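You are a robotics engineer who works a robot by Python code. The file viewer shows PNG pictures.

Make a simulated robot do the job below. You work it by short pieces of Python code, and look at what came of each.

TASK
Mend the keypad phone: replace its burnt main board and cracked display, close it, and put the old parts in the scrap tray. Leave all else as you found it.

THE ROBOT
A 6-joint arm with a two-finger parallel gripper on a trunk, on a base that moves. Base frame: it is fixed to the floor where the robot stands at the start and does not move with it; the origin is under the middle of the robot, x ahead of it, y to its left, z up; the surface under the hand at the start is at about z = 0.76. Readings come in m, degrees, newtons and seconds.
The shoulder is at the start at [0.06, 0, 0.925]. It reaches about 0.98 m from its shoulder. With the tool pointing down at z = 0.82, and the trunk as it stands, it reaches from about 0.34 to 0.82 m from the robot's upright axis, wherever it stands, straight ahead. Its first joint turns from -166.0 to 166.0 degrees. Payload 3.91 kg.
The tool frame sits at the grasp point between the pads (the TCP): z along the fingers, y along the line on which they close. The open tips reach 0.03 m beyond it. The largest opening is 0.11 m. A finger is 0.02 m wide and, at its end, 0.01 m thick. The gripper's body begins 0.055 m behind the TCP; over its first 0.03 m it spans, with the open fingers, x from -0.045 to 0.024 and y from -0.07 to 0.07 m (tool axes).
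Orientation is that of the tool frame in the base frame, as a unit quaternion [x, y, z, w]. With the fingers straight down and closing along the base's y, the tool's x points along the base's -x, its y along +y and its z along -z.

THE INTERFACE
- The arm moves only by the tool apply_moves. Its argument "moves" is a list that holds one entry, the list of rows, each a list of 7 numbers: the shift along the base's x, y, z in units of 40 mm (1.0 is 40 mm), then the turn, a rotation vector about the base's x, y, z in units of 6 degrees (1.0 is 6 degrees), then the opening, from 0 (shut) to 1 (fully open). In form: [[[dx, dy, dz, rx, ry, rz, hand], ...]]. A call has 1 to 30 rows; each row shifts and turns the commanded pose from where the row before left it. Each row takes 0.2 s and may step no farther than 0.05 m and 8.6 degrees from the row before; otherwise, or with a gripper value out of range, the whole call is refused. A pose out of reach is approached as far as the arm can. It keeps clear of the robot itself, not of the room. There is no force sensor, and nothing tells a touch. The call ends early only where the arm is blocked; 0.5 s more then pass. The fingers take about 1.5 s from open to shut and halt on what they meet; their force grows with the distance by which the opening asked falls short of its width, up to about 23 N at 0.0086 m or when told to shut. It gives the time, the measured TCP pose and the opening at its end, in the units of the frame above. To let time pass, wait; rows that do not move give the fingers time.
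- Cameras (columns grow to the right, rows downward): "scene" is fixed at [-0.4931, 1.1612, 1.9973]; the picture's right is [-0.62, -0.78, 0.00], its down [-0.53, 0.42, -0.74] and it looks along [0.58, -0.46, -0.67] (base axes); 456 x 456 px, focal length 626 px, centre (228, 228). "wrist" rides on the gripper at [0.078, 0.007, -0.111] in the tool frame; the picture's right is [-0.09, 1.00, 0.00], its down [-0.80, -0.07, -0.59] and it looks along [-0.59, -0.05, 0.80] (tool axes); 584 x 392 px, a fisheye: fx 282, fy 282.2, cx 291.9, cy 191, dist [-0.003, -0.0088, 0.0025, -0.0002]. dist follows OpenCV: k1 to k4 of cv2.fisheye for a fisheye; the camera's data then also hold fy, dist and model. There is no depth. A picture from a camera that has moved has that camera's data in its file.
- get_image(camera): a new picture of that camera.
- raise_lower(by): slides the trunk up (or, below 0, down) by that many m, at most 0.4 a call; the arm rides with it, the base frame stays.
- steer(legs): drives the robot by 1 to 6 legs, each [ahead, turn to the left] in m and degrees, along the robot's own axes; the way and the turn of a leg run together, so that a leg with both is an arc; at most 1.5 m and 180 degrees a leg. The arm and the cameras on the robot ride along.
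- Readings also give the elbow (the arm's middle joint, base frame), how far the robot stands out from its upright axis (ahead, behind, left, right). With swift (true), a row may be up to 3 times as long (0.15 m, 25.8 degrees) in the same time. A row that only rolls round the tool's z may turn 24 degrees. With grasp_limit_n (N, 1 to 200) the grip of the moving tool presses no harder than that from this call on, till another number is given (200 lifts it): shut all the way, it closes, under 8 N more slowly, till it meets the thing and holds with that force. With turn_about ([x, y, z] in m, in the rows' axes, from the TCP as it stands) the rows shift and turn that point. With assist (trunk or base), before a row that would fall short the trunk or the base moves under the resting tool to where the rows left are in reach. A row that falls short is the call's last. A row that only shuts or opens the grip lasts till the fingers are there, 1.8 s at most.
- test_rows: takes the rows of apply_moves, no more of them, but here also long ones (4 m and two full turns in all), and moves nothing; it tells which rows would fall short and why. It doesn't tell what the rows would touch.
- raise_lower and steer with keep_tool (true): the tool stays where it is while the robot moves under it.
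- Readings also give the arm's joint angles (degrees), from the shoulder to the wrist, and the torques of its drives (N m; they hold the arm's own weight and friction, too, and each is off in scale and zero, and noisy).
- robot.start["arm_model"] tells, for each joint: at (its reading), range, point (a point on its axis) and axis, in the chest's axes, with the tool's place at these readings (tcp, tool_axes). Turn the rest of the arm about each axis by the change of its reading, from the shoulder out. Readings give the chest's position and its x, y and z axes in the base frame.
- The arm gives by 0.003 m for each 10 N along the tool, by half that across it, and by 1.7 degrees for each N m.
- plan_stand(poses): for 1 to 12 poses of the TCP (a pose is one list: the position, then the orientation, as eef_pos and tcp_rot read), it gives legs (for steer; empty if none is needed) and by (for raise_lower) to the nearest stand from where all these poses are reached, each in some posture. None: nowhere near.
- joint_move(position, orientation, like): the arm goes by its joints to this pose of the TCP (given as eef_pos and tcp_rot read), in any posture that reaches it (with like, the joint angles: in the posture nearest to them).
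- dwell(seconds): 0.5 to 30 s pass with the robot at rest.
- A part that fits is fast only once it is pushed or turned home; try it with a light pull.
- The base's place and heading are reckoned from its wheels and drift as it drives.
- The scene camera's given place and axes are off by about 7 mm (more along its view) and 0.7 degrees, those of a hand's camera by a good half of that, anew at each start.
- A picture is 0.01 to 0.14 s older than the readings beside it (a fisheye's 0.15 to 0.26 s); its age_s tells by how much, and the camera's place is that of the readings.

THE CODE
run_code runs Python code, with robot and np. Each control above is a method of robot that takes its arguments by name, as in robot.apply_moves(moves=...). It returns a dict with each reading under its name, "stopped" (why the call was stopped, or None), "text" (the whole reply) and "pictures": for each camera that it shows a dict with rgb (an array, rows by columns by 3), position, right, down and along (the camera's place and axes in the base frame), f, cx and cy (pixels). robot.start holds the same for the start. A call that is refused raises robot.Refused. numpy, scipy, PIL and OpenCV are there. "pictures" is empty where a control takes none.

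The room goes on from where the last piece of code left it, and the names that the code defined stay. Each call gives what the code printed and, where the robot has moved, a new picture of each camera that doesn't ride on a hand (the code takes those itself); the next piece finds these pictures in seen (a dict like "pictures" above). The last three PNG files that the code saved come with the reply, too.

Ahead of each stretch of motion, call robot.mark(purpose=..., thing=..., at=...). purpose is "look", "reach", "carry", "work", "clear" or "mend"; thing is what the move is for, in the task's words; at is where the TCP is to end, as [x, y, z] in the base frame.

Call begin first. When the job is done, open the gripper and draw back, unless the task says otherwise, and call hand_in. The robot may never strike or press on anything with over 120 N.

Request:
begin()

```text
The code runs in /workdir/runs/start0.
time_s: 0.0
eef_pos: [0.4297, -0.0059, 0.955]
tcp_rot: [0.0, 1.0, -0.001, -0.001]
width: 0.1103
joint angles: [0.9, -0.3, 0.0, 122.4, 0.0, 57.9, -0.9]
joint torques: [-0.28, -9.82, -0.02, -8.5, -0.04, 0.09, -0.02]
elbow: [0.0967, -0.0027, 1.3222]
trunk travel left (down, up): [-0.35, 0.26]
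robot x, y, heading: [0.0006, 0.0009, 0.1]
stands out: [0.474, 0.26, 0.272, 0.263]
chest position: [0.0003, -0.0003, 0.9235]
chest axes: [[1.0, 0.0, -0.0001], [0.0, 1.0, 0.0], [0.0001, 0.0, 1.0]]
at 0 s; pictures: scene
```

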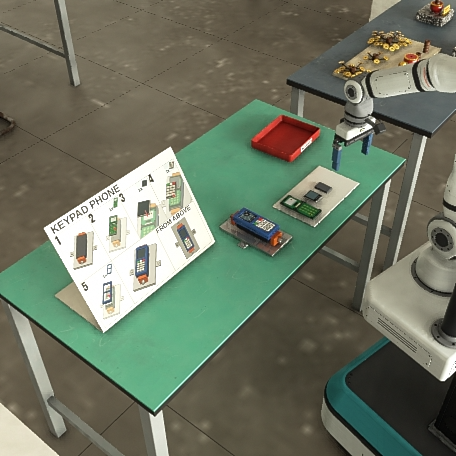

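```python
from PIL import Image
import cv2, json
print({k:(v if k!='pictures' else None) for k,v in robot.start.items()})
s=robot.get_image(camera='scene')
w=robot.get_image(camera='wrist')
print(w['text'])
for k,v in w['pictures']['wrist'].items():
    if k!='rgb': print(k,v)
for k,v in s['pictures']['scene'].items():
    if k!='rgb': print(k,v)
im=Image.fromarray(s['pictures']['scene']['rgb'])
im.resize((1368,1368),Image.LANCZOS).save('s.png')
Image.fromarray(w['pictures']['wrist']['rgb']).resize((1168,784),Image.LANCZOS).save('w.png')
im.crop((30,130,230,340)).resize((1200,1260),Image.LANCZOS).save('card.png')
```

```text
{'stopped': None, 'text': 'time_s: 0.0\neef_pos: [0.4297, -0.0059, 0.955]\ntcp_rot: [0.0, 1.0, -0.001, -0.001]\nwidth: 0.1103\njoint angles: [0.9, -0.3, 0.0, 122.4, 0.0, 57.9, -0.9]\njoint torques: [-0.28, -9.82, -0.02, -8.5, -0.04, 0.09, -0.02]\nelbow: [0.0967, -0.0027, 1.3222]\ntrunk travel left (down, up): [-0.35, 0.26]\nrobot x, y, heading: [0.0006, 0.0009, 0.1]\nstands out: [0.474, 0.26, 0.272, 0.263]\nchest position: [0.0003, -0.0003, 0.9235]\nchest axes: [[1.0, 0.0, -0.0001], [0.0, 1.0, 0.0], [0.0001, 0.0, 1.0]]', 'time_s': 0.0, 'eef_pos': [0.4297, -0.0059, 0.955], 'tcp_rot': [0.0, 1.0, -0.001, -0.001], 'width': 0.1103, 'joint angles': [0.9, -0.3, 0.0, 122.4, 0.0, 57.9, -0.9], 'joint torques': [-0.28, -9.82, -0.02, -8.5, -0.04, 0.09, -0.02], 'elbow': [0.0967, -0.0027, 1.3222], 'trunk travel left (down, up)': [-0.35, 0.26], 'robot x, y, heading': [0.0006, 0.0009, 0.1], 'stands out': [0.474, 0.26, 0.272, 0.263], 'chest position': [0.0003, -0.0003, 0.9235], 'chest axes': [[1.0, 0.0, -0.0001], [0.0, 1.0, 0.0], [0.0001, 0.0, 1.0]], 'pictures': None, 'arm_model': {'at': [0.93, -0.26, 0.0, 122.4, 0.0, 57.86, -0.93], 'range': [[-164.0, 164.0], [-84.0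, 118.0], [0.0, 0.0], [2.0, 147.0], [-164.0, 164.0], [-115.0, 115.0], [-172.0, 172.0]], 'point': [[0.06, 0.0, -0.1598], [0.0599, 0.0, 0.0002], [0.0594, 0.0, 0.1202], [0.0959, -0.0006, 0.4003], [0.2163, -0.0026, 0.3694], [0.4293, -0.006, 0.2355], [0.4293, -0.006, 0.1655]], 'axis': [[0.0001, 0.0, -1.0], [0.0163, 0.9999, 0.0], [0.0, 0.0, 0.0], [0.0163, 0.9999, 0.0], [0.8467, -0.0138, -0.5319], [0.0162, 0.9999, 0.0], [0.0001, 0.0, -1.0]], 'slides': [False, False, False, False, False, False, False], 'tcp': [0.4293, -0.006, 0.0305], 'tool_axes': [[-1.0, 0.0, -0.0001], [0.0, 1.0, 0.0], [0.0001, 0.0, -1.0]]}}
taken
position [0.3507 0.0012 1.0675]
right [ 8.720e-02  9.962e-01 -5.000e-04]
down [ 0.8005 -0.0698  0.5953]
along [ 0.593  -0.0523 -0.8035]
f 282.0
cx 291.9
cy 191.0
fy 282.2
dist [-0.003  -0.0088  0.0025 -0.0002]
model fisheye
age_s 0.171
position [-0.4931  1.1612  1.9973]
right [-0.6224 -0.7827  0.    ]
down [-0.528   0.4199 -0.7382]
along [ 0.5778 -0.4594 -0.6746]
f 626.4
cx 228.0
cy 228.0
age_s 0.034
at 0 s; pictures: s.png, w.png, card.png
```

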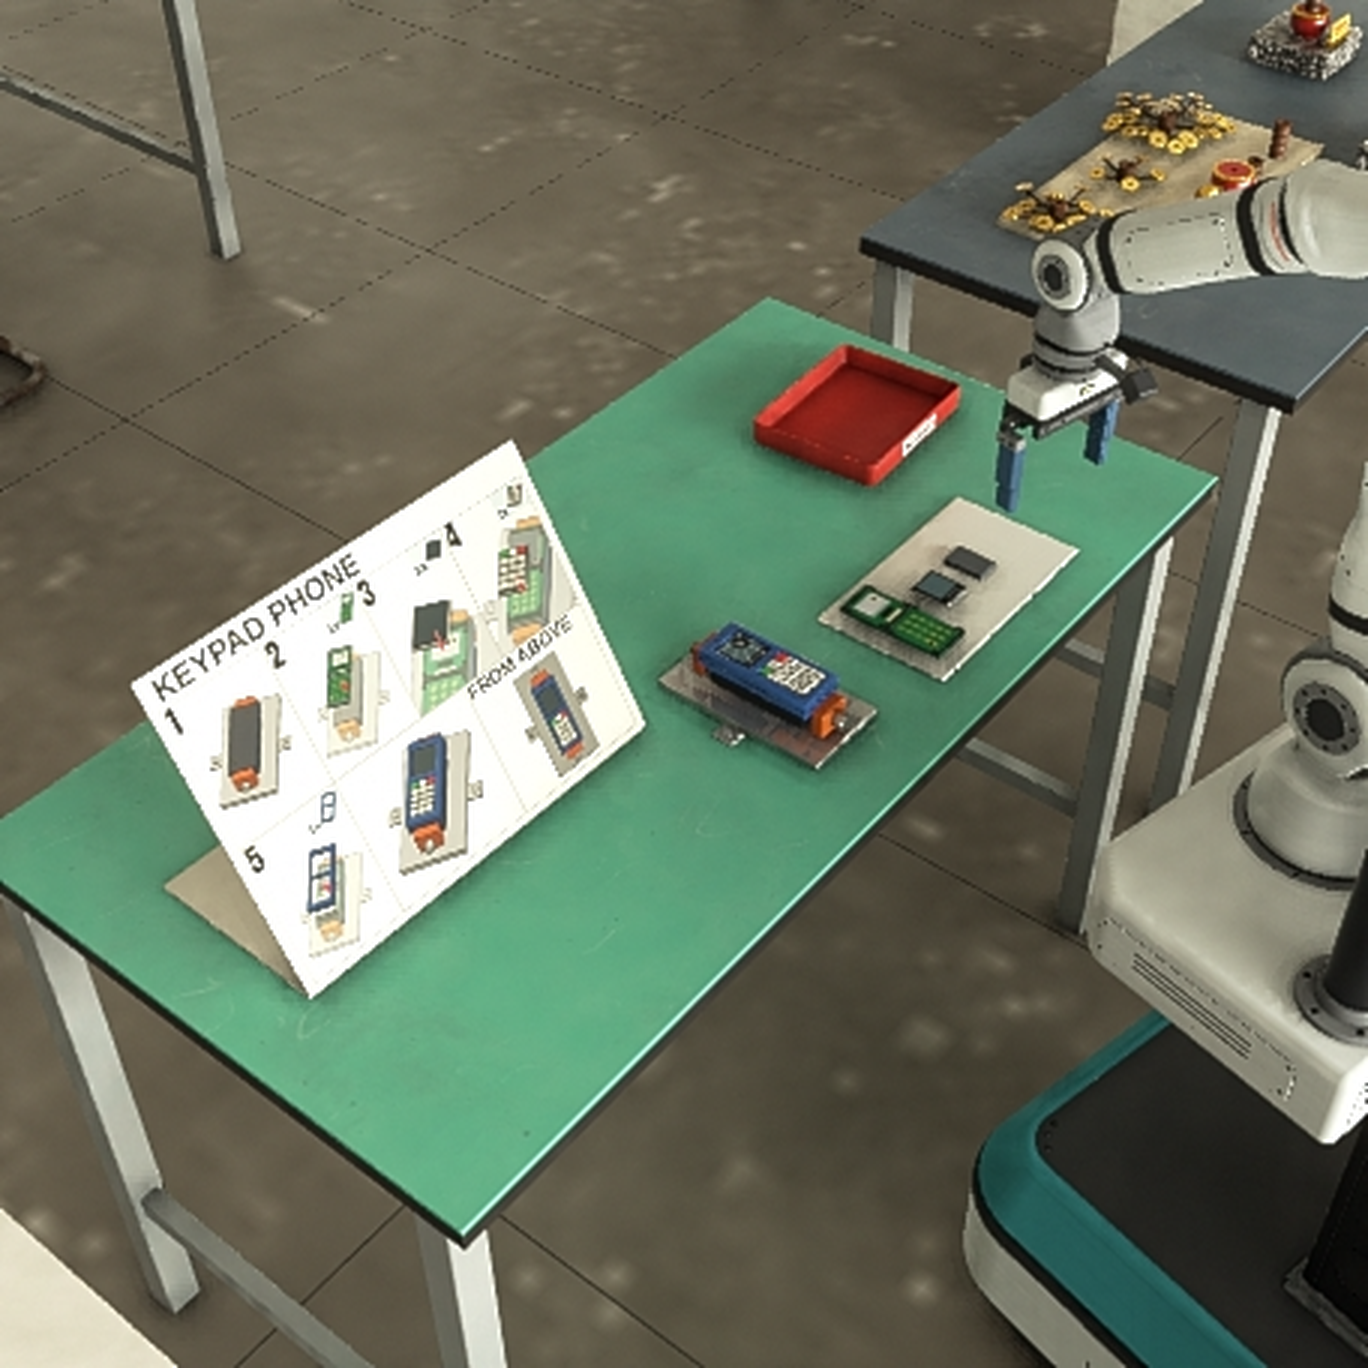

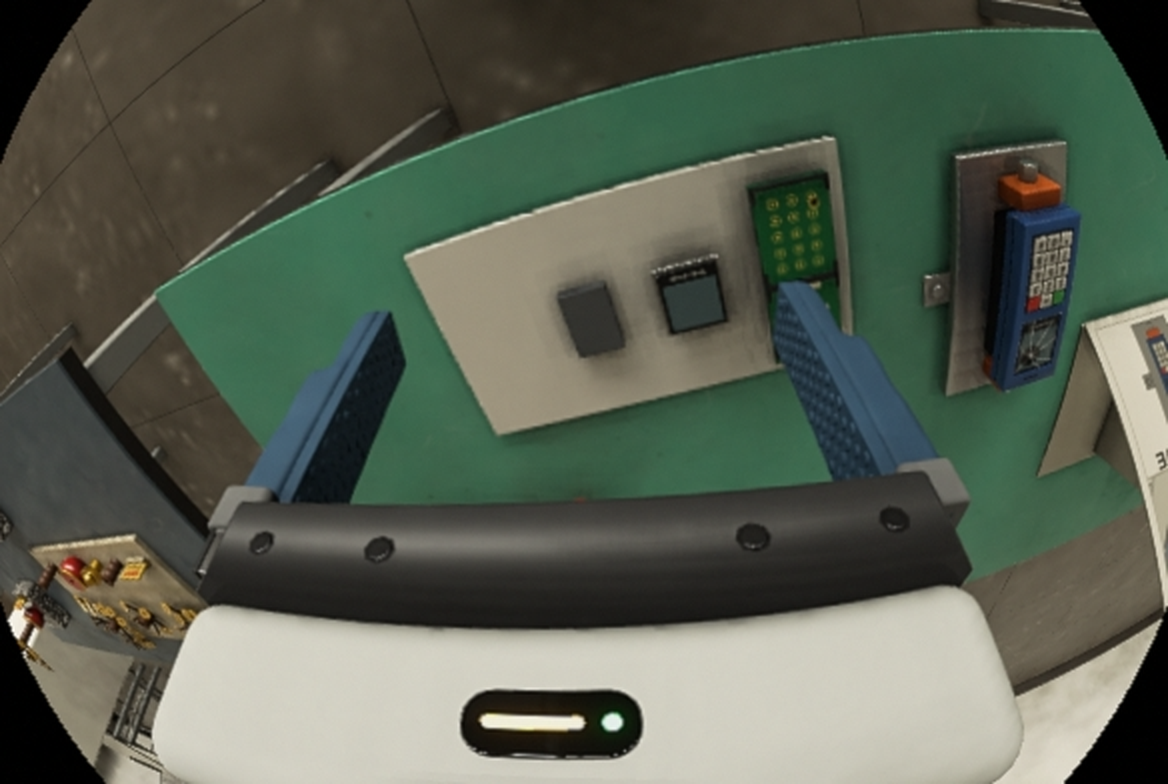

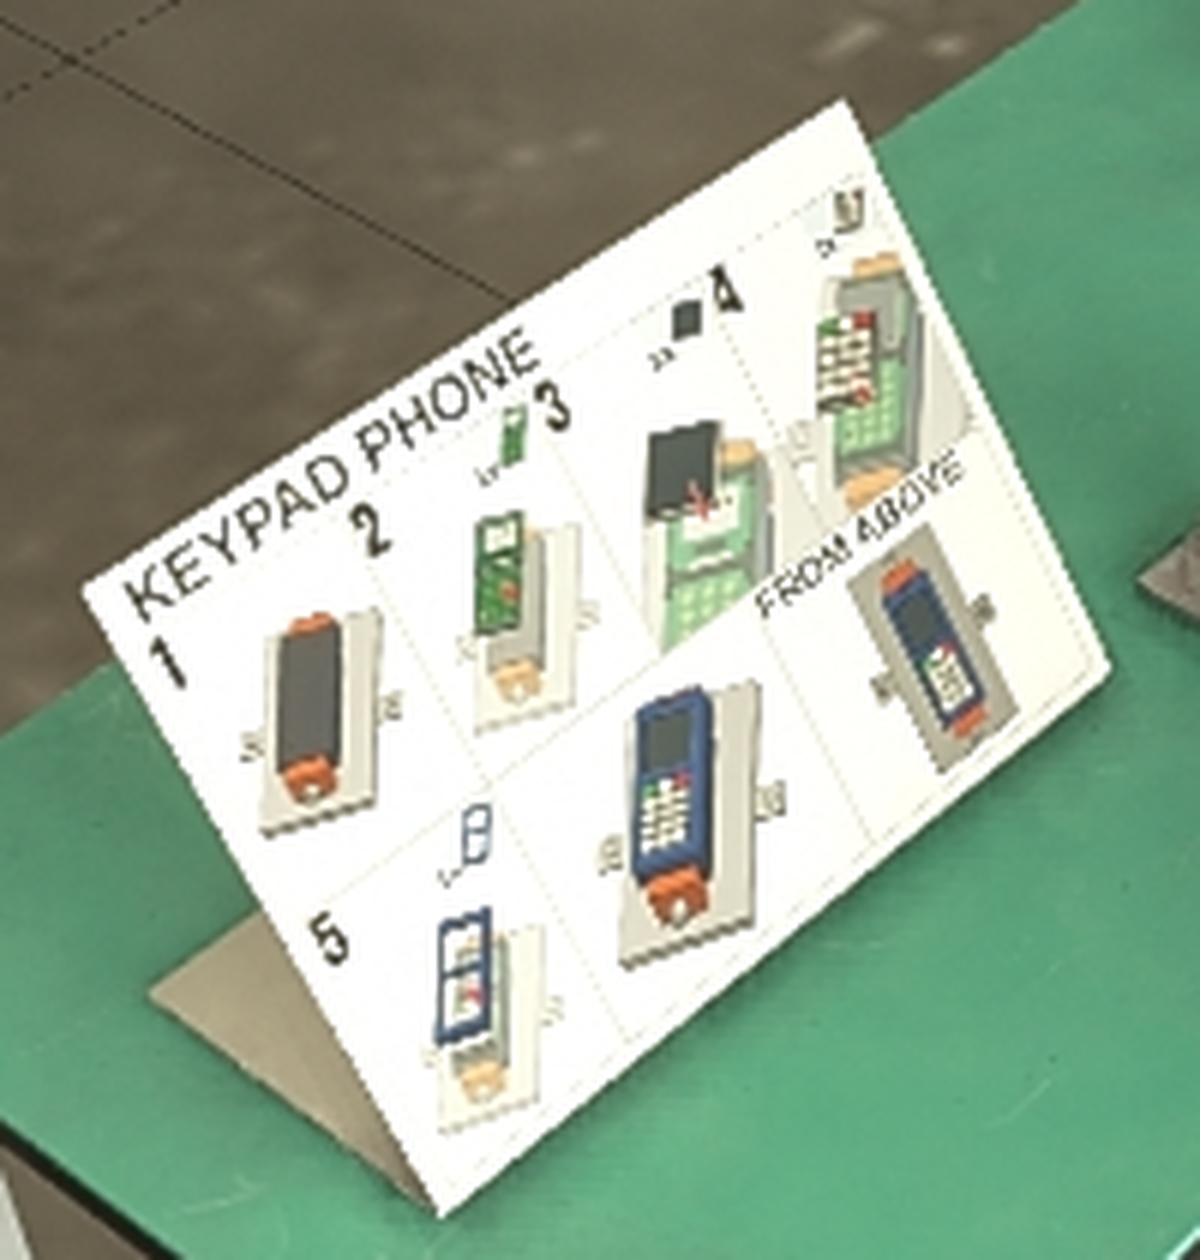

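```python
from scipy.spatial.transform import Rotation as Rot
def camR(c): return np.array([c['right'],c['down'],c['along']],float)
def proj(c,P):
    P=np.asarray(P,float); q=(P-np.array(c['position']))@camR(c).T
    if c.get('model')=='fisheye':
        r=np.hypot(q[...,0],q[...,1]); th=np.arctan2(r,q[...,2]); k=c['dist']
        td=th*(1+k[0]*th**2+k[1]*th**4+k[2]*th**6+k[3]*th**8)
        s=td/np.maximum(r,1e-12)
        return np.stack([c['f']*q[...,0]*s+c['cx'],c['fy']*q[...,1]*s+c['cy']],-1)
    return np.stack([c['f']*q[...,0]/q[...,2]+c['cx'],c['f']*q[...,1]/q[...,2]+c['cy']],-1)
def ray(c,uv):
    u,v=uv
    if c.get('model')=='fisheye':
        x=(u-c['cx'])/c['f']; y=(v-c['cy'])/c['fy']; td=np.hypot(x,y); k=c['dist']; th=td
        for _ in range(20): th=td/(1+k[0]*th**2+k[1]*th**4+k[2]*th**6+k[3]*th**8)
        s=np.sin(th)/max(td,1e-12); d=np.array([x*s,y*s,np.cos(th)])
    else:
        d=np.array([(u-c['cx'])/c['f'],(v-c['cy'])/c['f'],1.]); d/=np.linalg.norm(d)
    return d@camR(c)
def onz(c,uv,z):
    d=ray(c,uv); p=np.array(c['position']); return p+d*(z-p[2])/d[2]
def tri(obs):
    A=np.zeros((3,3));b=np.zeros(3)
    for c,uv in obs:
        d=ray(c,uv);M=np.eye(3)-np.outer(d,d);A+=M;b+=M@np.array(c['position'])
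    P=np.linalg.solve(A,b)
    return P,[np.round(proj(c,P)-np.array(uv),2) for c,uv in obs]
from PIL import ImageDraw
def crop(c,box,sc,name=None,grid=10,gam=1.0):
    x0,y0,x1,y1=box
    a=c['rgb']
    if gam!=1: a=(255*(a/255.)**gam).astype(np.uint8)
    im=Image.fromarray(a).crop(box).resize(((x1-x0)*sc,(y1-y0)*sc),Image.BICUBIC)
    if grid:
        d=ImageDraw.Draw(im)
        for x in range((x0//grid+1)*grid,x1,grid):
            X=(x-x0+.5)*sc; d.line([X,0,X,8],fill=(255,255,0)); d.text((X+2,8),str(x),fill=(255,255,0))
        for y in range((y0//grid+1)*grid,y1,grid):
            Y=(y-y0+.5)*sc; d.line([0,Y,8,Y],fill=(255,255,0)); d.text((10,Y-5),str(y),fill=(255,255,0))
    if name: im.save(name)
    return im
def ortho(c,xr,yr,z,res=0.00025,name=None,step=0.01,gam=1.0):
    # top view: up = +x, left = +y
    xs=np.arange(xr[1],xr[0],-res); ys=np.arange(yr[1],yr[0],-res)
    X,Y=np.meshgrid(xs,ys,indexing='ij'); P=np.stack([X,Y,np.full_like(X,z)],-1)
    uv=proj(c,P).astype(np.float32)
    a=cv2.remap(c['rgb'],uv[...,0],uv[...,1],cv2.INTER_CUBIC)
    if gam!=1: a=(255*(a/255.)**gam).astype(np.uint8)
    im=Image.fromarray(a); d=ImageDraw.Draw(im)
    for x in np.arange(np.ceil(xr[0]/step)*step,xr[1],step):
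        Yp=(xr[1]-x)/res; d.line([0,Yp,8,Yp],fill=(255,255,0)); d.text((10,Yp-5),'%.3f'%x,fill=(255,255,0))
    for y in np.arange(np.ceil(yr[0]/step)*step,yr[1],step):
        Xp=(yr[1]-y)/res; d.line([Xp,0,Xp,8],fill=(255,255,0)); d.text((Xp-12,10),'%.3f'%y,fill=(255,255,0))
    if name: im.save(name)
    return im
S0=s['pictures']['scene']; W0=w['pictures']['wrist']
crop(S0,(210,155,370,265),8,'a.png')
crop(W0,(260,55,560,215),5,'b.png',grid=20)
ortho(W0,(0.30,0.65),(-0.18,0.35),0.765,0.0004,'c.png',step=0.05)
```

```text
at 0 s; pictures: a.png, b.png, c.png
```

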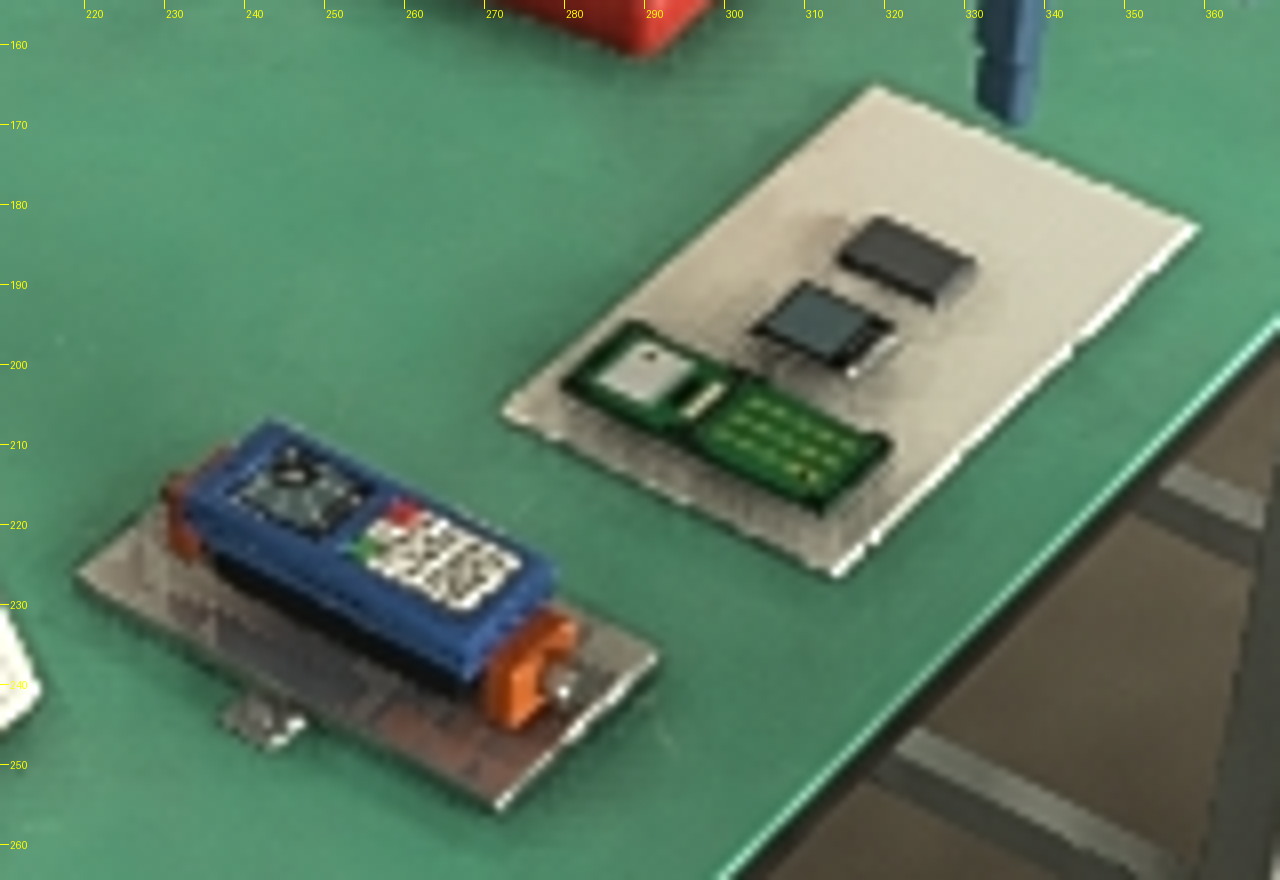

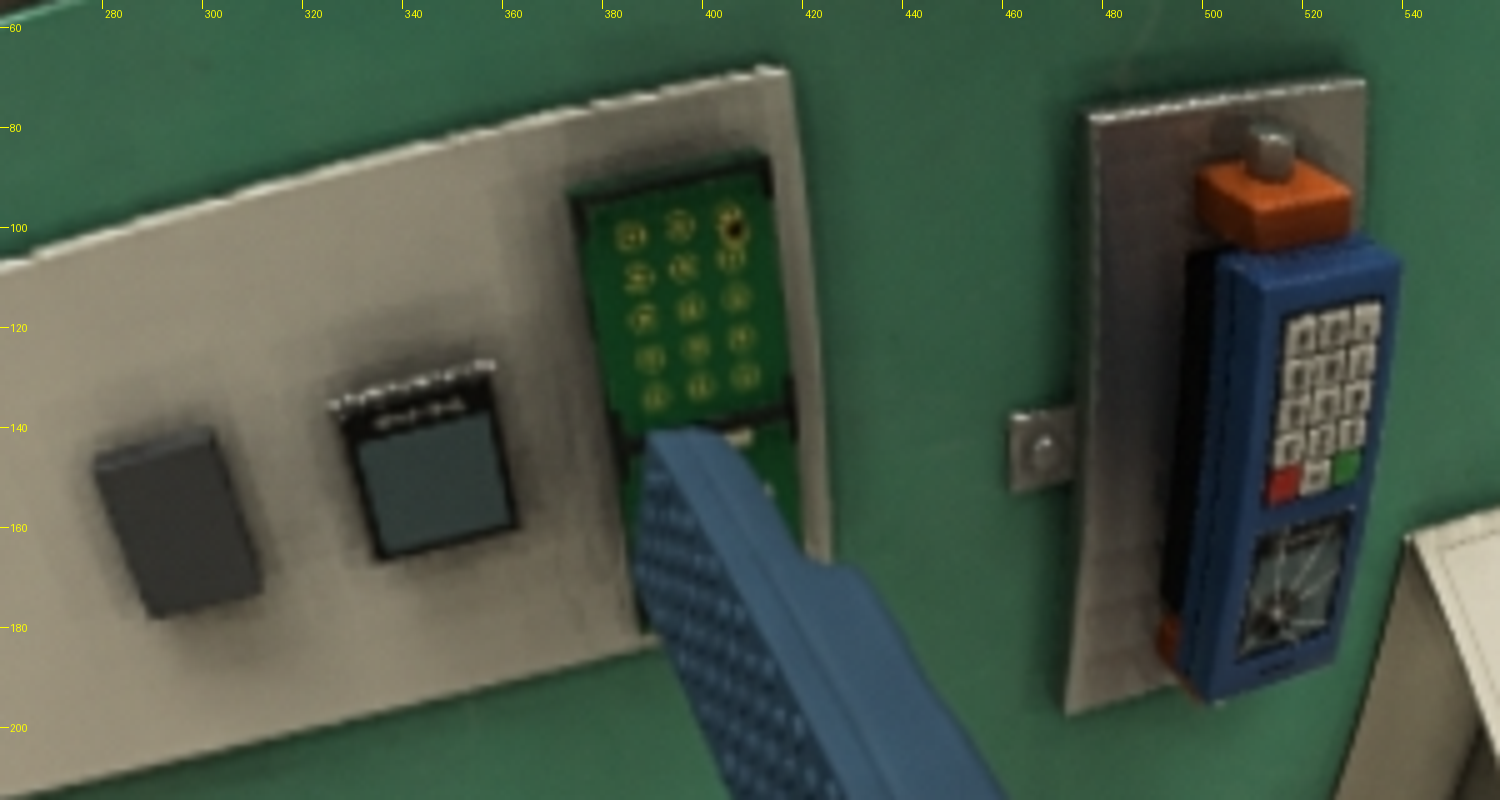

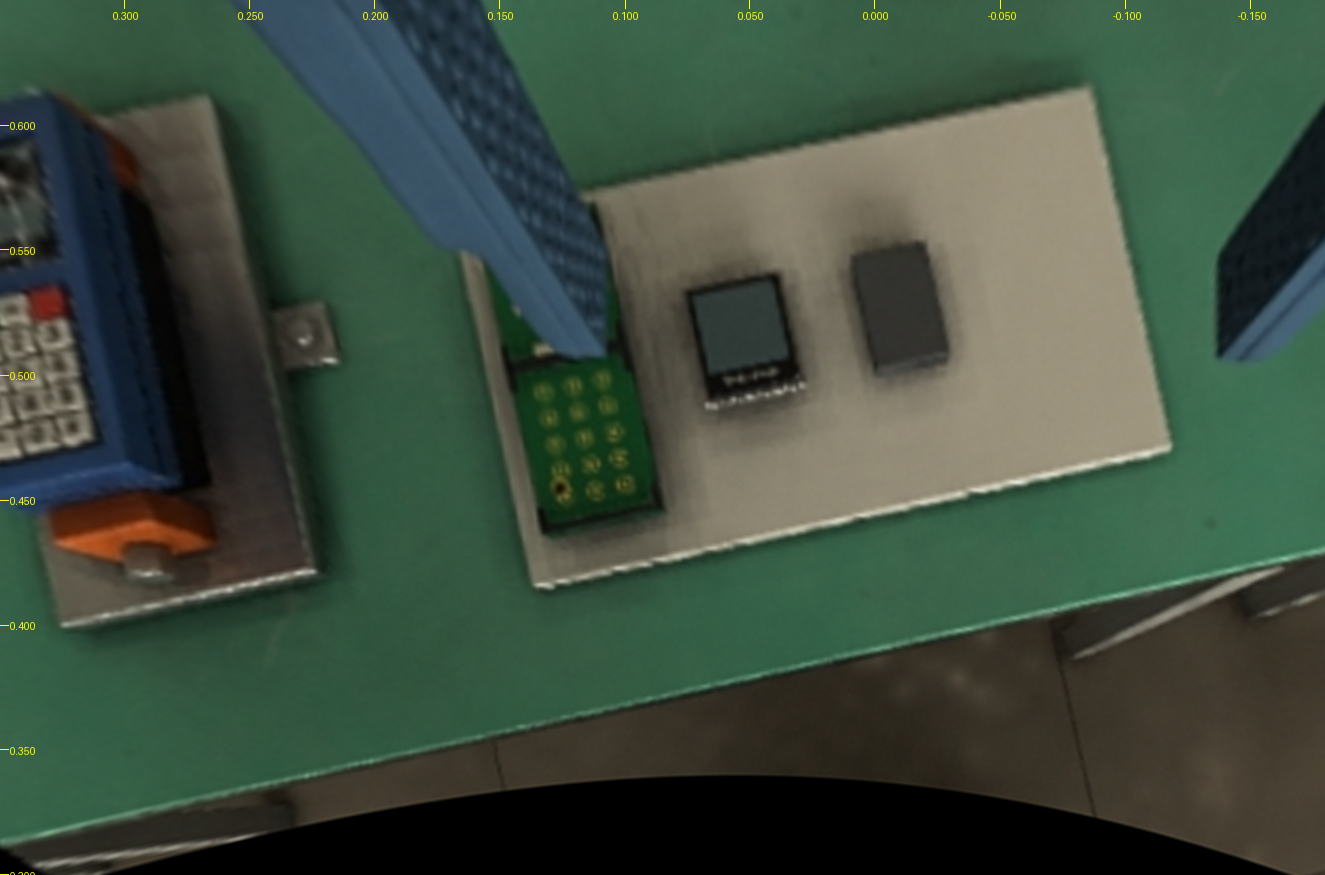

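```python
src=np.float32([[30+82/6-.5,130+588/6-.5],[30+843/6-.5,130+98/6-.5],[30+1110/6-.5,130+668/6-.5],[30+440/6-.5,130+1218/6-.5]])
dst=np.float32([[0,0],[1500,0],[1500,1060],[0,1060]])
H=cv2.getPerspectiveTransform(src,dst)
Image.fromarray(cv2.warpPerspective(S0['rgb'],H,(1500,1060),flags=cv2.INTER_LANCZOS4)).save('card.png')
def sa(x,y): return (210+x/8-.5,155+y/8-.5)
def wb(x,y): return (260+x/5-.5,55+y/5-.5)
pairs={'mat NL':(sa(838,577),wb(785,68)),'mat NR':(sa(1200,228),(404/2-.5,257/2-.5)),'mat FR':(sa(876,86),(499/2-.5,435/2-.5)),
'plate NL':(sa(499,808),wb(1364,80)),'plate NR':(sa(658,656),wb(1090,117)),'red key':(sa(403,513),wb(1283,486)),'green key':(sa(364,548),wb(1346,468)),
'crack':(sa(298,468),wb(1275,620)),'mic':(sa(806,474),wb(735,229)),'disp':(sa(822,320),wb(432,483)),'block':(sa(905,252),wb(180,532))}
for k,(a,b) in pairs.items():
    P,e=tri([(S0,a),(W0,b)]); print(k,P.round(4),e)
for n,p in dict(cardBL=src[3],cardBR=src[2]).items(): print(n,onz(S0,p,0.76))
for p in [(755,420),(845,346),(960,392),(872,468)]: print('tray',onz(S0,(p[0]/3-.5,p[1]/3-.5),0.785))
for p in [(465,1232),(1216,482),(770,297)]: print('table',onz(S0,(p[0]/3-.5,p[1]/3-.5),0.76))
```

```text
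mat NL [0.4085 0.1293 0.7746] [array([-1.4 , -0.93]), array([-1.7 , -4.04])]
mat NR [ 0.4581 -0.1125  0.785 ] [array([-1.61, -0.61]), array([-2.71, -3.64])]
mat FR [ 0.5952 -0.0779  0.7877] [array([-0.02, -0.07]), array([ 0.09, -0.13])]
plate NL [0.3929 0.3067 0.7789] [array([-1.28, -1.08]), array([-1.06, -3.36])]
plate NR [0.4145 0.2116 0.7786] [array([-1.09, -0.88]), array([-1.07, -3.16])]
red key [0.4914 0.2654 0.8229] [array([-0.66, -0.88]), array([-0.42, -2.46])]
green key [0.4861 0.2882 0.8229] [array([-0.71, -0.93]), array([-0.44, -2.55])]
crack [0.5321 0.2795 0.8238] [array([-0.54, -0.85]), array([-0.25, -2.13])]
mic [0.4419 0.1134 0.792 ] [array([-0.92, -0.75]), array([-1.05, -3.03])]
disp [0.5003 0.0475 0.7933] [array([-0.6 , -0.63]), array([-0.56, -2.24])]
block [ 0.5116 -0.0093  0.79  ] [array([-0.37, -0.38]), array([-0.32, -1.33])]
cardBL [0.45933358 0.79989613 0.76      ]
cardBR [0.54807688 0.38277235 0.76      ]
tray [ 0.84477498 -0.00299035  0.785     ]
tray [ 0.89643476 -0.18651733  0.785     ]
tray [ 0.74097007 -0.22451656  0.785     ]
tray [ 0.69446929 -0.043935    0.785     ]
table [0.19879111 0.81969733 0.76      ]
table [ 0.46250354 -0.34902043  0.76      ]
table [ 1.06890102 -0.21693972  0.76      ]
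at 0 s; pictures: card.png
```

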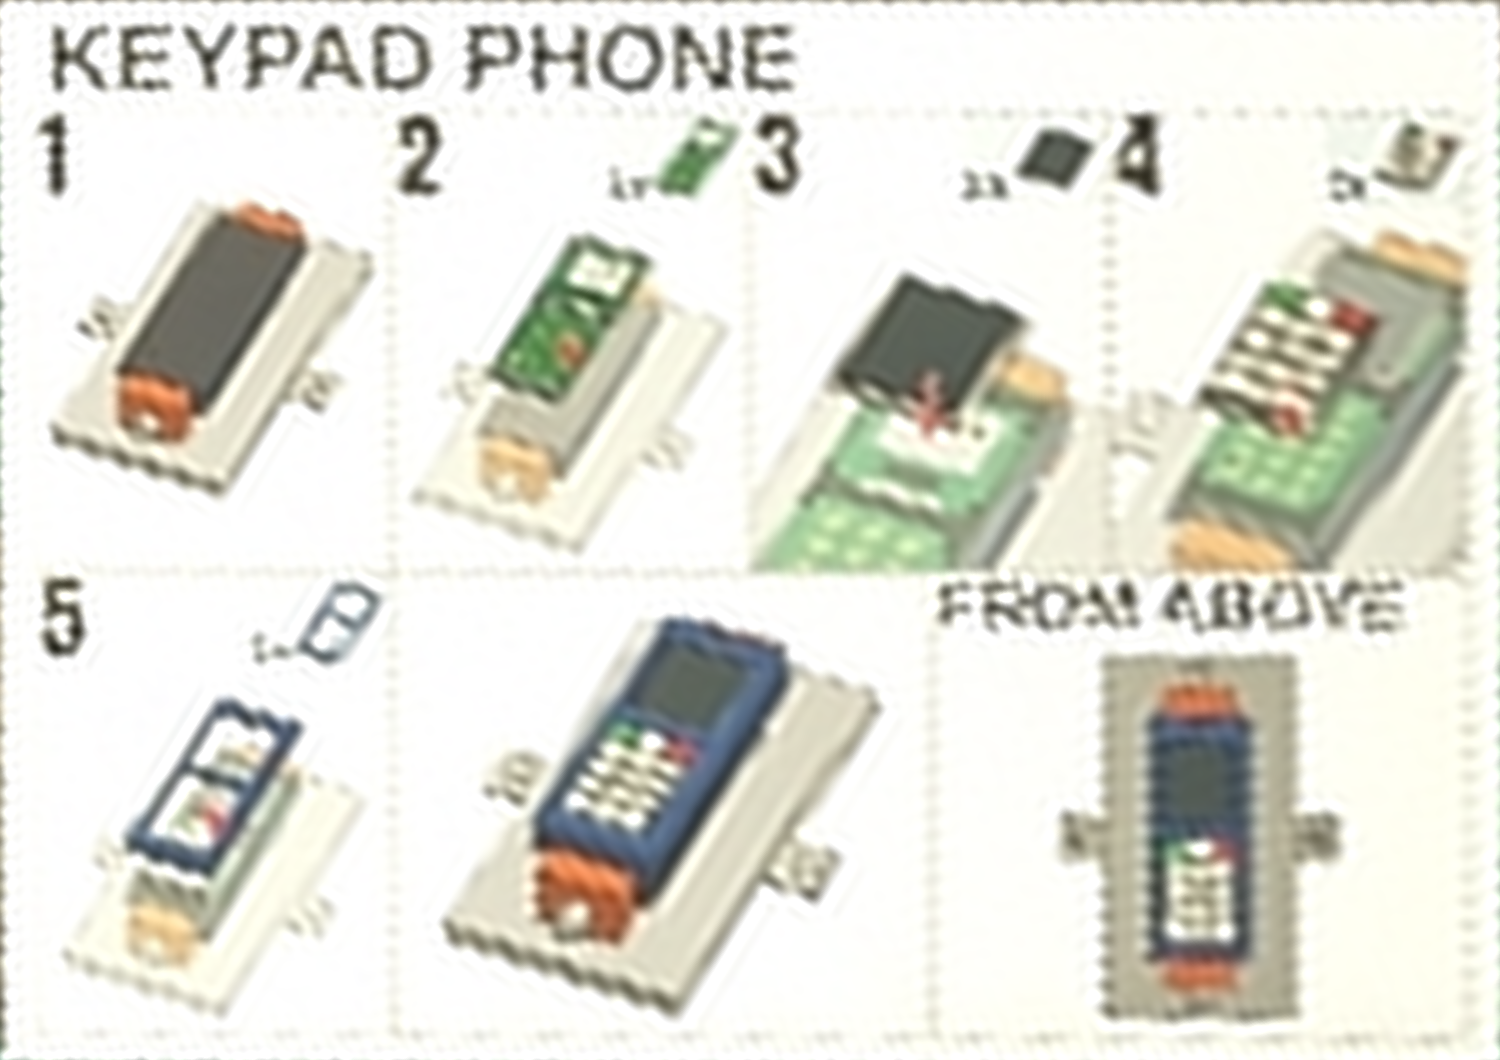

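```python
R0=Rot.from_quat(w['tcp_rot'] if 'tcp_rot' in w else robot.start['tcp_rot']).as_matrix()
print(w.keys())
p0=np.array(robot.start['eef_pos'])
print('cam in tool',R0.T@(np.array(W0['position'])-p0),'\n',camR(W0)@R0)
for sy in(-1,1):
    for P in [(0.01,sy*0.0551,0.03),(-0.01,sy*0.0551,0.03),(0.01,sy*0.0651,0.03)]:
        print(P,proj(W0,p0+R0@np.array(P)).round(1))
crop(W0,(110,140,230,260),8,'a.png',gam=0.7)
crop(W0,(370,130,490,250),8,'b.png',gam=0.7)
print(robot.test_rows.__doc__, [m for m in dir(robot) if not m.startswith('_')])
```

```text
dict_keys(['stopped', 'text', 'taken', 'pictures'])
cam in tool [ 0.07922486  0.00687514 -0.11235575] 
 [[-0.08719883  0.99619883 -0.0016668 ]
 [-0.79930794 -0.07099206 -0.59675902]
 [-0.59460592 -0.05069408  0.80241539]]
(0.01, -0.0551, 0.03) [197.  148.2]
(-0.01, -0.0551, 0.03) [205.2 176.2]
(0.01, -0.0651, 0.03) [182.  150.1]
(0.01, 0.0551, 0.03) [386.  133.2]
(-0.01, 0.0551, 0.03) [383.3 162.9]
(0.01, 0.0651, 0.03) [402.  132.7]
None ['Refused', 'start']
at 0 s; pictures: a.png, b.png
```

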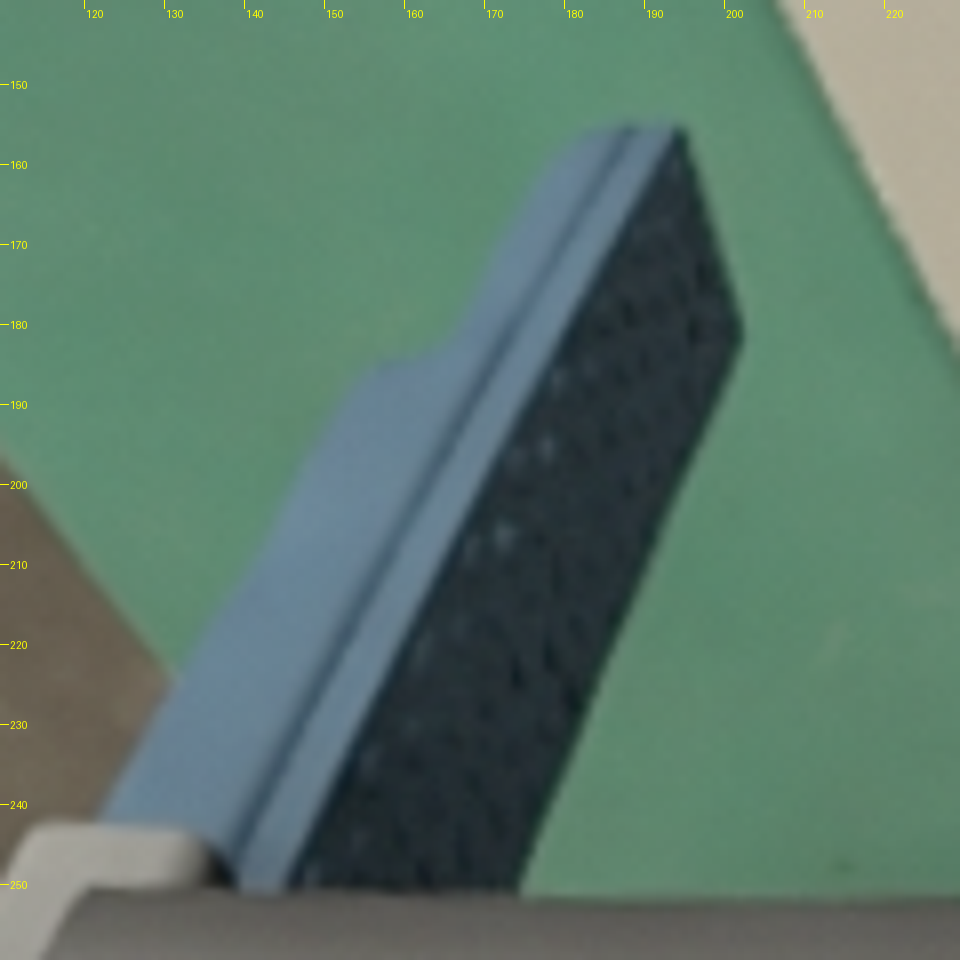

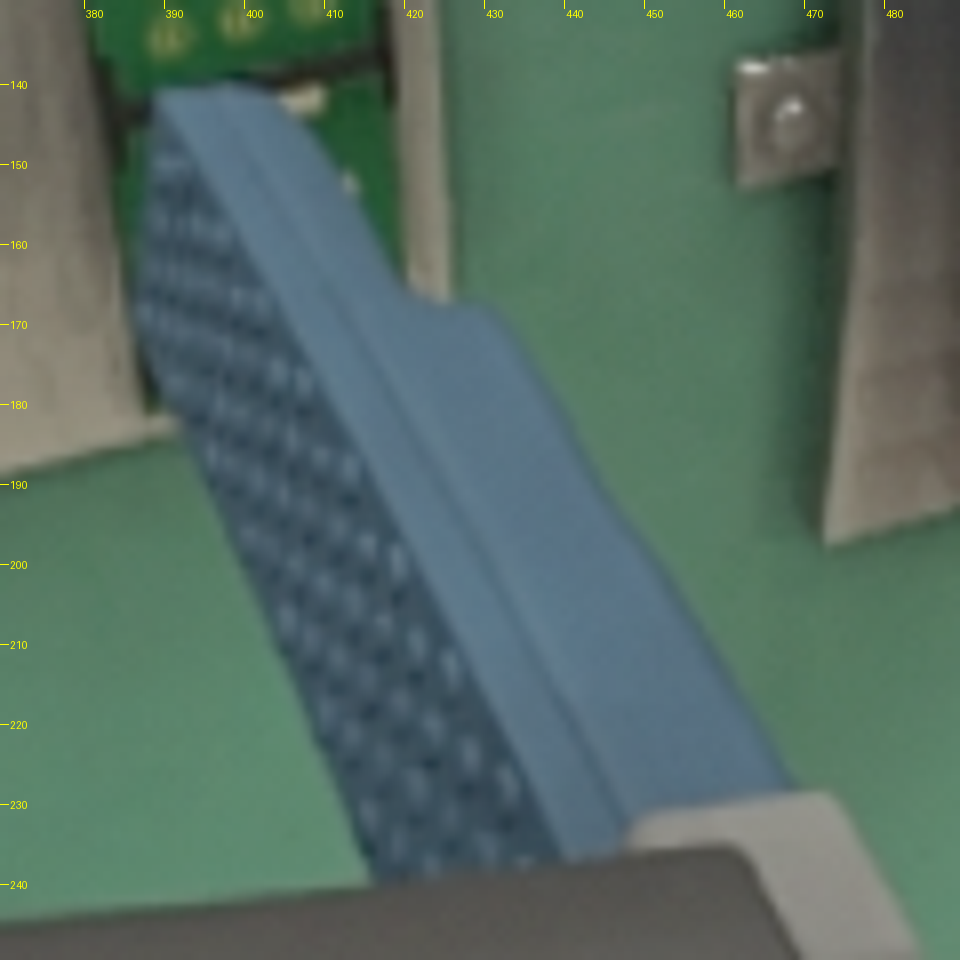

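```python
for k,(a,b) in pairs.items():
    z={'mat':0.763,'pla':0.768}.get(k[:3],0.805 if 'key' in k or k=='crack' else 0.772)
    print(k,onz(W0,b,z).round(4))
RD=Rot.from_quat([0,1,0,0])
def Ryaw(y,pitch=0): return Rot.from_euler('z',y,degrees=True)*Rot.from_euler('y',pitch,degrees=True)*RD
cmd={'p':np.array([0.4297,-0.0059,0.955]),'R':RD,'h':1.0}
last=dict(robot.start); LOG=[]; PICS={}
def shot(name):
    c=robot.get_image(camera='wrist')['pictures']['wrist']; c=dict(c)
    c['tcp']=np.array(last['eef_pos']); c['q']=np.array(last['tcp_rot']); c['w']=last['width']; c['cmd']=(cmd['p'].copy(),cmd['R'])
    PICS[name]=c; return c
W0=dict(W0); W0['tcp']=p0; W0['q']=np.array(robot.start['tcp_rot']); W0['w']=0.1103; W0['cmd']=(cmd['p'].copy(),cmd['R']); PICS['0']=W0
def send(poses,quiet=False,**kw):
    global last
    rows=[];p=cmd['p'];R=cmd['R']
    for (P,Q,h) in poses:
        rows.append([*((P-p)/0.04),*(np.degrees((Q*R.inv()).as_rotvec())/6),float(np.clip(h,0,1))]);p=P;R=Q
    rows=[[float(x) for x in r] for r in rows]
    r=robot.apply_moves(moves=[rows],**kw)
    cmd.update(p=np.array(p),R=R,h=poses[-1][2]); last=r; LOG.append(r)
    if not quiet: report()
    return r
def report():
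    r=last
    e=np.degrees((Rot.from_quat(r['tcp_rot'])*cmd['R'].inv()).as_rotvec())
    print('t',r['time_s'],'pos',r['eef_pos'],'err mm',((np.array(r['eef_pos'])-cmd['p'])*1000).round(1),'rot err',e.round(2),'w',r['width'],'tq',r['joint torques'],'stopped',r['stopped'])
def path(wps,R=None,h=None,v=0.2,blend=0.03,hspan=(0,1),rspan=(0,1),nmin=2):
    # polyline with rounded corners, eased in and out
    pts=[cmd['p']]+[np.array(p,float) for p in wps]
    dense=[pts[0]]
    for i in range(1,len(pts)):
        if i<len(pts)-1:
            a,b,c=pts[i-1],pts[i],pts[i+1]
            la,lc=np.linalg.norm(b-a),np.linalg.norm(c-b)
            ra,rc=min(blend,la/2),min(blend,lc/2)
            A=b+(a-b)/la*ra;C=b+(c-b)/lc*rc
            for t in np.linspace(0,1,12): dense.append((1-t)**2*A+2*t*(1-t)*b+t*t*C)
        else: dense.append(pts[i])
    dense=np.array(dense); s=np.r_[0,np.cumsum(np.linalg.norm(np.diff(dense,axis=0),axis=1))]; L=s[-1]
    R1=cmd['R'] if R is None else R; h1=cmd['h'] if h is None else h
    rv=(R1*cmd['R'].inv()).as_rotvec(); ang=np.degrees(np.linalg.norm(rv))
    n=int(max(nmin,np.ceil(L/(v*0.2)/0.75),np.ceil(ang/7/0.75/(rspan[1]-rspan[0]))))
    def ease(t,a=0.25):
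        if t<a: return t*t/(2*a*(1-a))
        if t>1-a: return 1-(1-t)**2/(2*a*(1-a))
        return (t-a/2)/(1-a)
    out=[]
    for i in range(1,n+1):
        u=ease(i/n); P=np.array([np.interp(u*L,s,dense[:,k]) for k in range(3)])
        fr=np.clip((u-rspan[0])/(rspan[1]-rspan[0]),0,1); fh=np.clip((u-hspan[0])/(hspan[1]-hspan[0]),0,1)
        out.append((P,Rot.from_rotvec(rv*fr)*cmd['R'],cmd['h']+(h1-cmd['h'])*fh))
    return out
def go(wps,R=None,h=None,kw={},**k): return send(path(wps,R,h,**k),**kw)
tgt=[0.497,0.290,0.915]
robot.mark(purpose='reach',thing='front cover of the phone',at=tgt)
go([tgt],Ryaw(12.5),0.8)
c=shot('1')
crop(c,(0,0,584,392),2,'w.png',grid=50)
crop(c,(220,60,380,260),6,'a.png',gam=0.8)
print(last['text'])
```

```text
mat NL [0.4155 0.1368 0.763 ]
mat NR [ 0.4717 -0.1191  0.763 ]
mat FR [ 0.617  -0.0851  0.763 ]
plate NL [0.3989 0.3216 0.768 ]
plate NR [0.4208 0.2218 0.768 ]
red key [0.5055 0.2872 0.805 ]
green key [0.5   0.312 0.805]
crack [0.5499 0.3033 0.805 ]
mic [0.4522 0.1231 0.772 ]
disp [0.515  0.0518 0.772 ]
block [ 0.5239 -0.0097  0.772 ]
t 2.7 pos [0.4966, 0.2907, 0.9151] err mm [-0.4  0.7  0.1] rot err [ 0.02 -0.23 -0.1 ] w 0.0878 tq [0.11, -18.91, -0.09, -8.29, 0.07, 0.05, -0.05] stopped None
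time_s: 2.7
eef_pos: [0.4966, 0.2907, 0.9151]
tcp_rot: [-0.108, 0.994, 0.0, 0.002]
width: 0.0878
joint angles: [-33.8, 22.3, 0.0, 99.0, -0.2, 58.6, 21.5]
joint torques: [0.11, -18.91, -0.09, -8.29, 0.07, 0.05, -0.05]
elbow: [0.2161, 0.1023, 1.2797]
joints allow a turn about the tool's z of: [150.0, -190.0]
trunk travel left (down, up): [-0.35, 0.26]
robot x, y, heading: [0.0006, 0.0009, 0.1]
stands out: [0.551, 0.26, 0.351, 0.263]
chest position: [0.0004, -0.0002, 0.9235]
chest axes: [[1.0, 0.0, -0.0002], [0.0, 1.0, -0.0001], [0.0002, 0.0001, 1.0]]
at 3 s; pictures: scene, w.png, a.png
```

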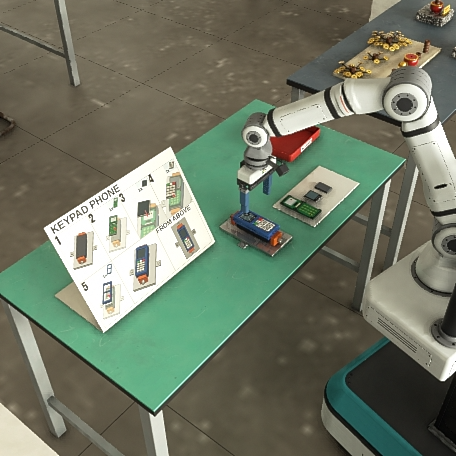

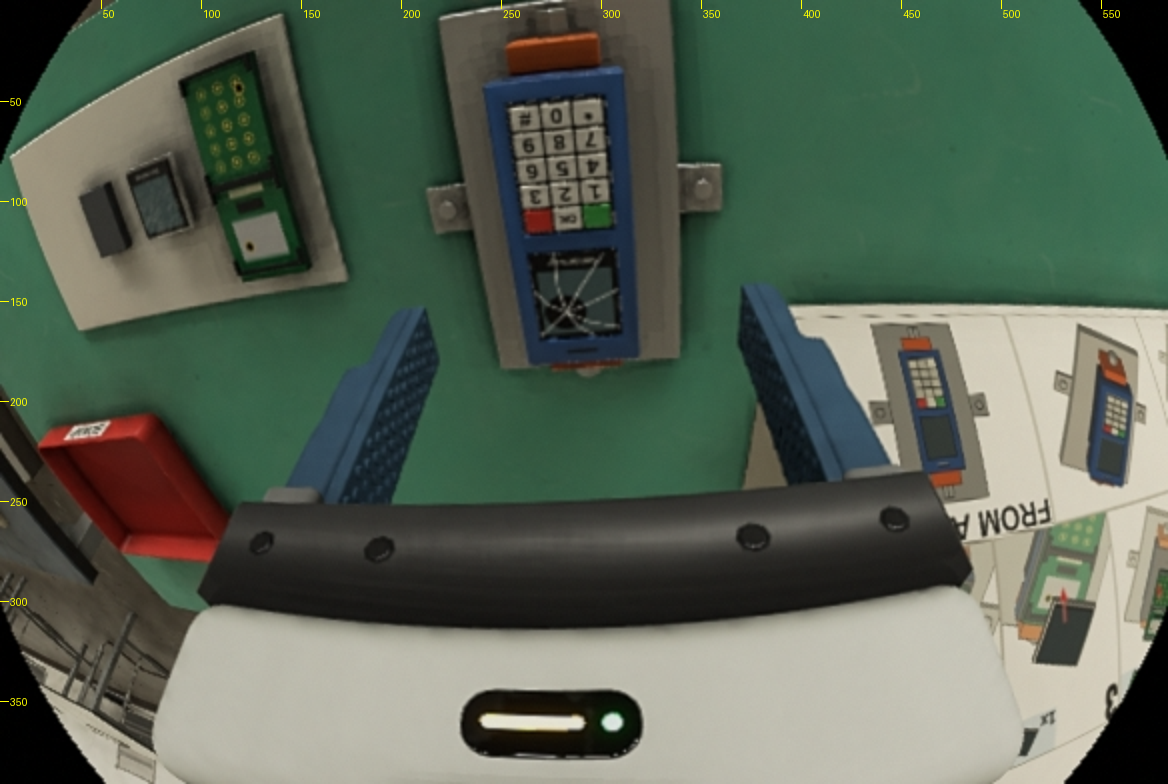

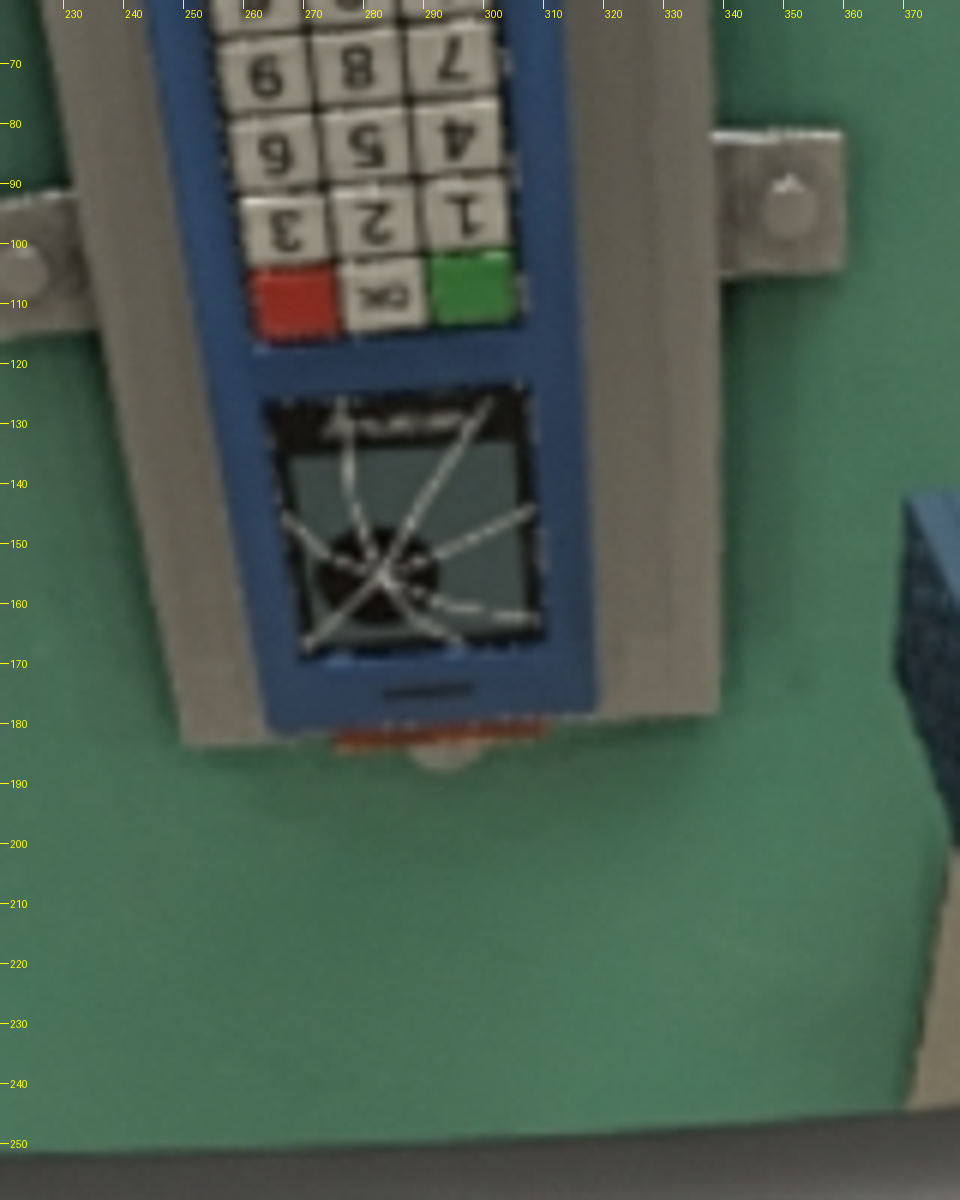

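```python
W1=PICS['1']
crop(W1,(0,0,190,180),7,'a.png',gam=0.7)
crop(W1,(200,0,380,200),6,'b.png',gam=0.7)
crop(W0,(450,60,550,210),9,'c.png',gam=0.6)
R1=Rot.from_quat(W1['q']).as_matrix()
print('cam in tool',R1.T@(np.array(W1['position'])-W1['tcp']),'\n',camR(W1)@R1, W1['age_s'])
```

```text
cam in tool [ 0.08020642  0.00847193 -0.11222355] 
 [[-0.08738093  0.99617853  0.00141706]
 [-0.80055108 -0.06939448 -0.59529084]
 [-0.59293418 -0.05313007  0.80358759]] 0.18
at 3 s; pictures: a.png, b.png, c.png
```

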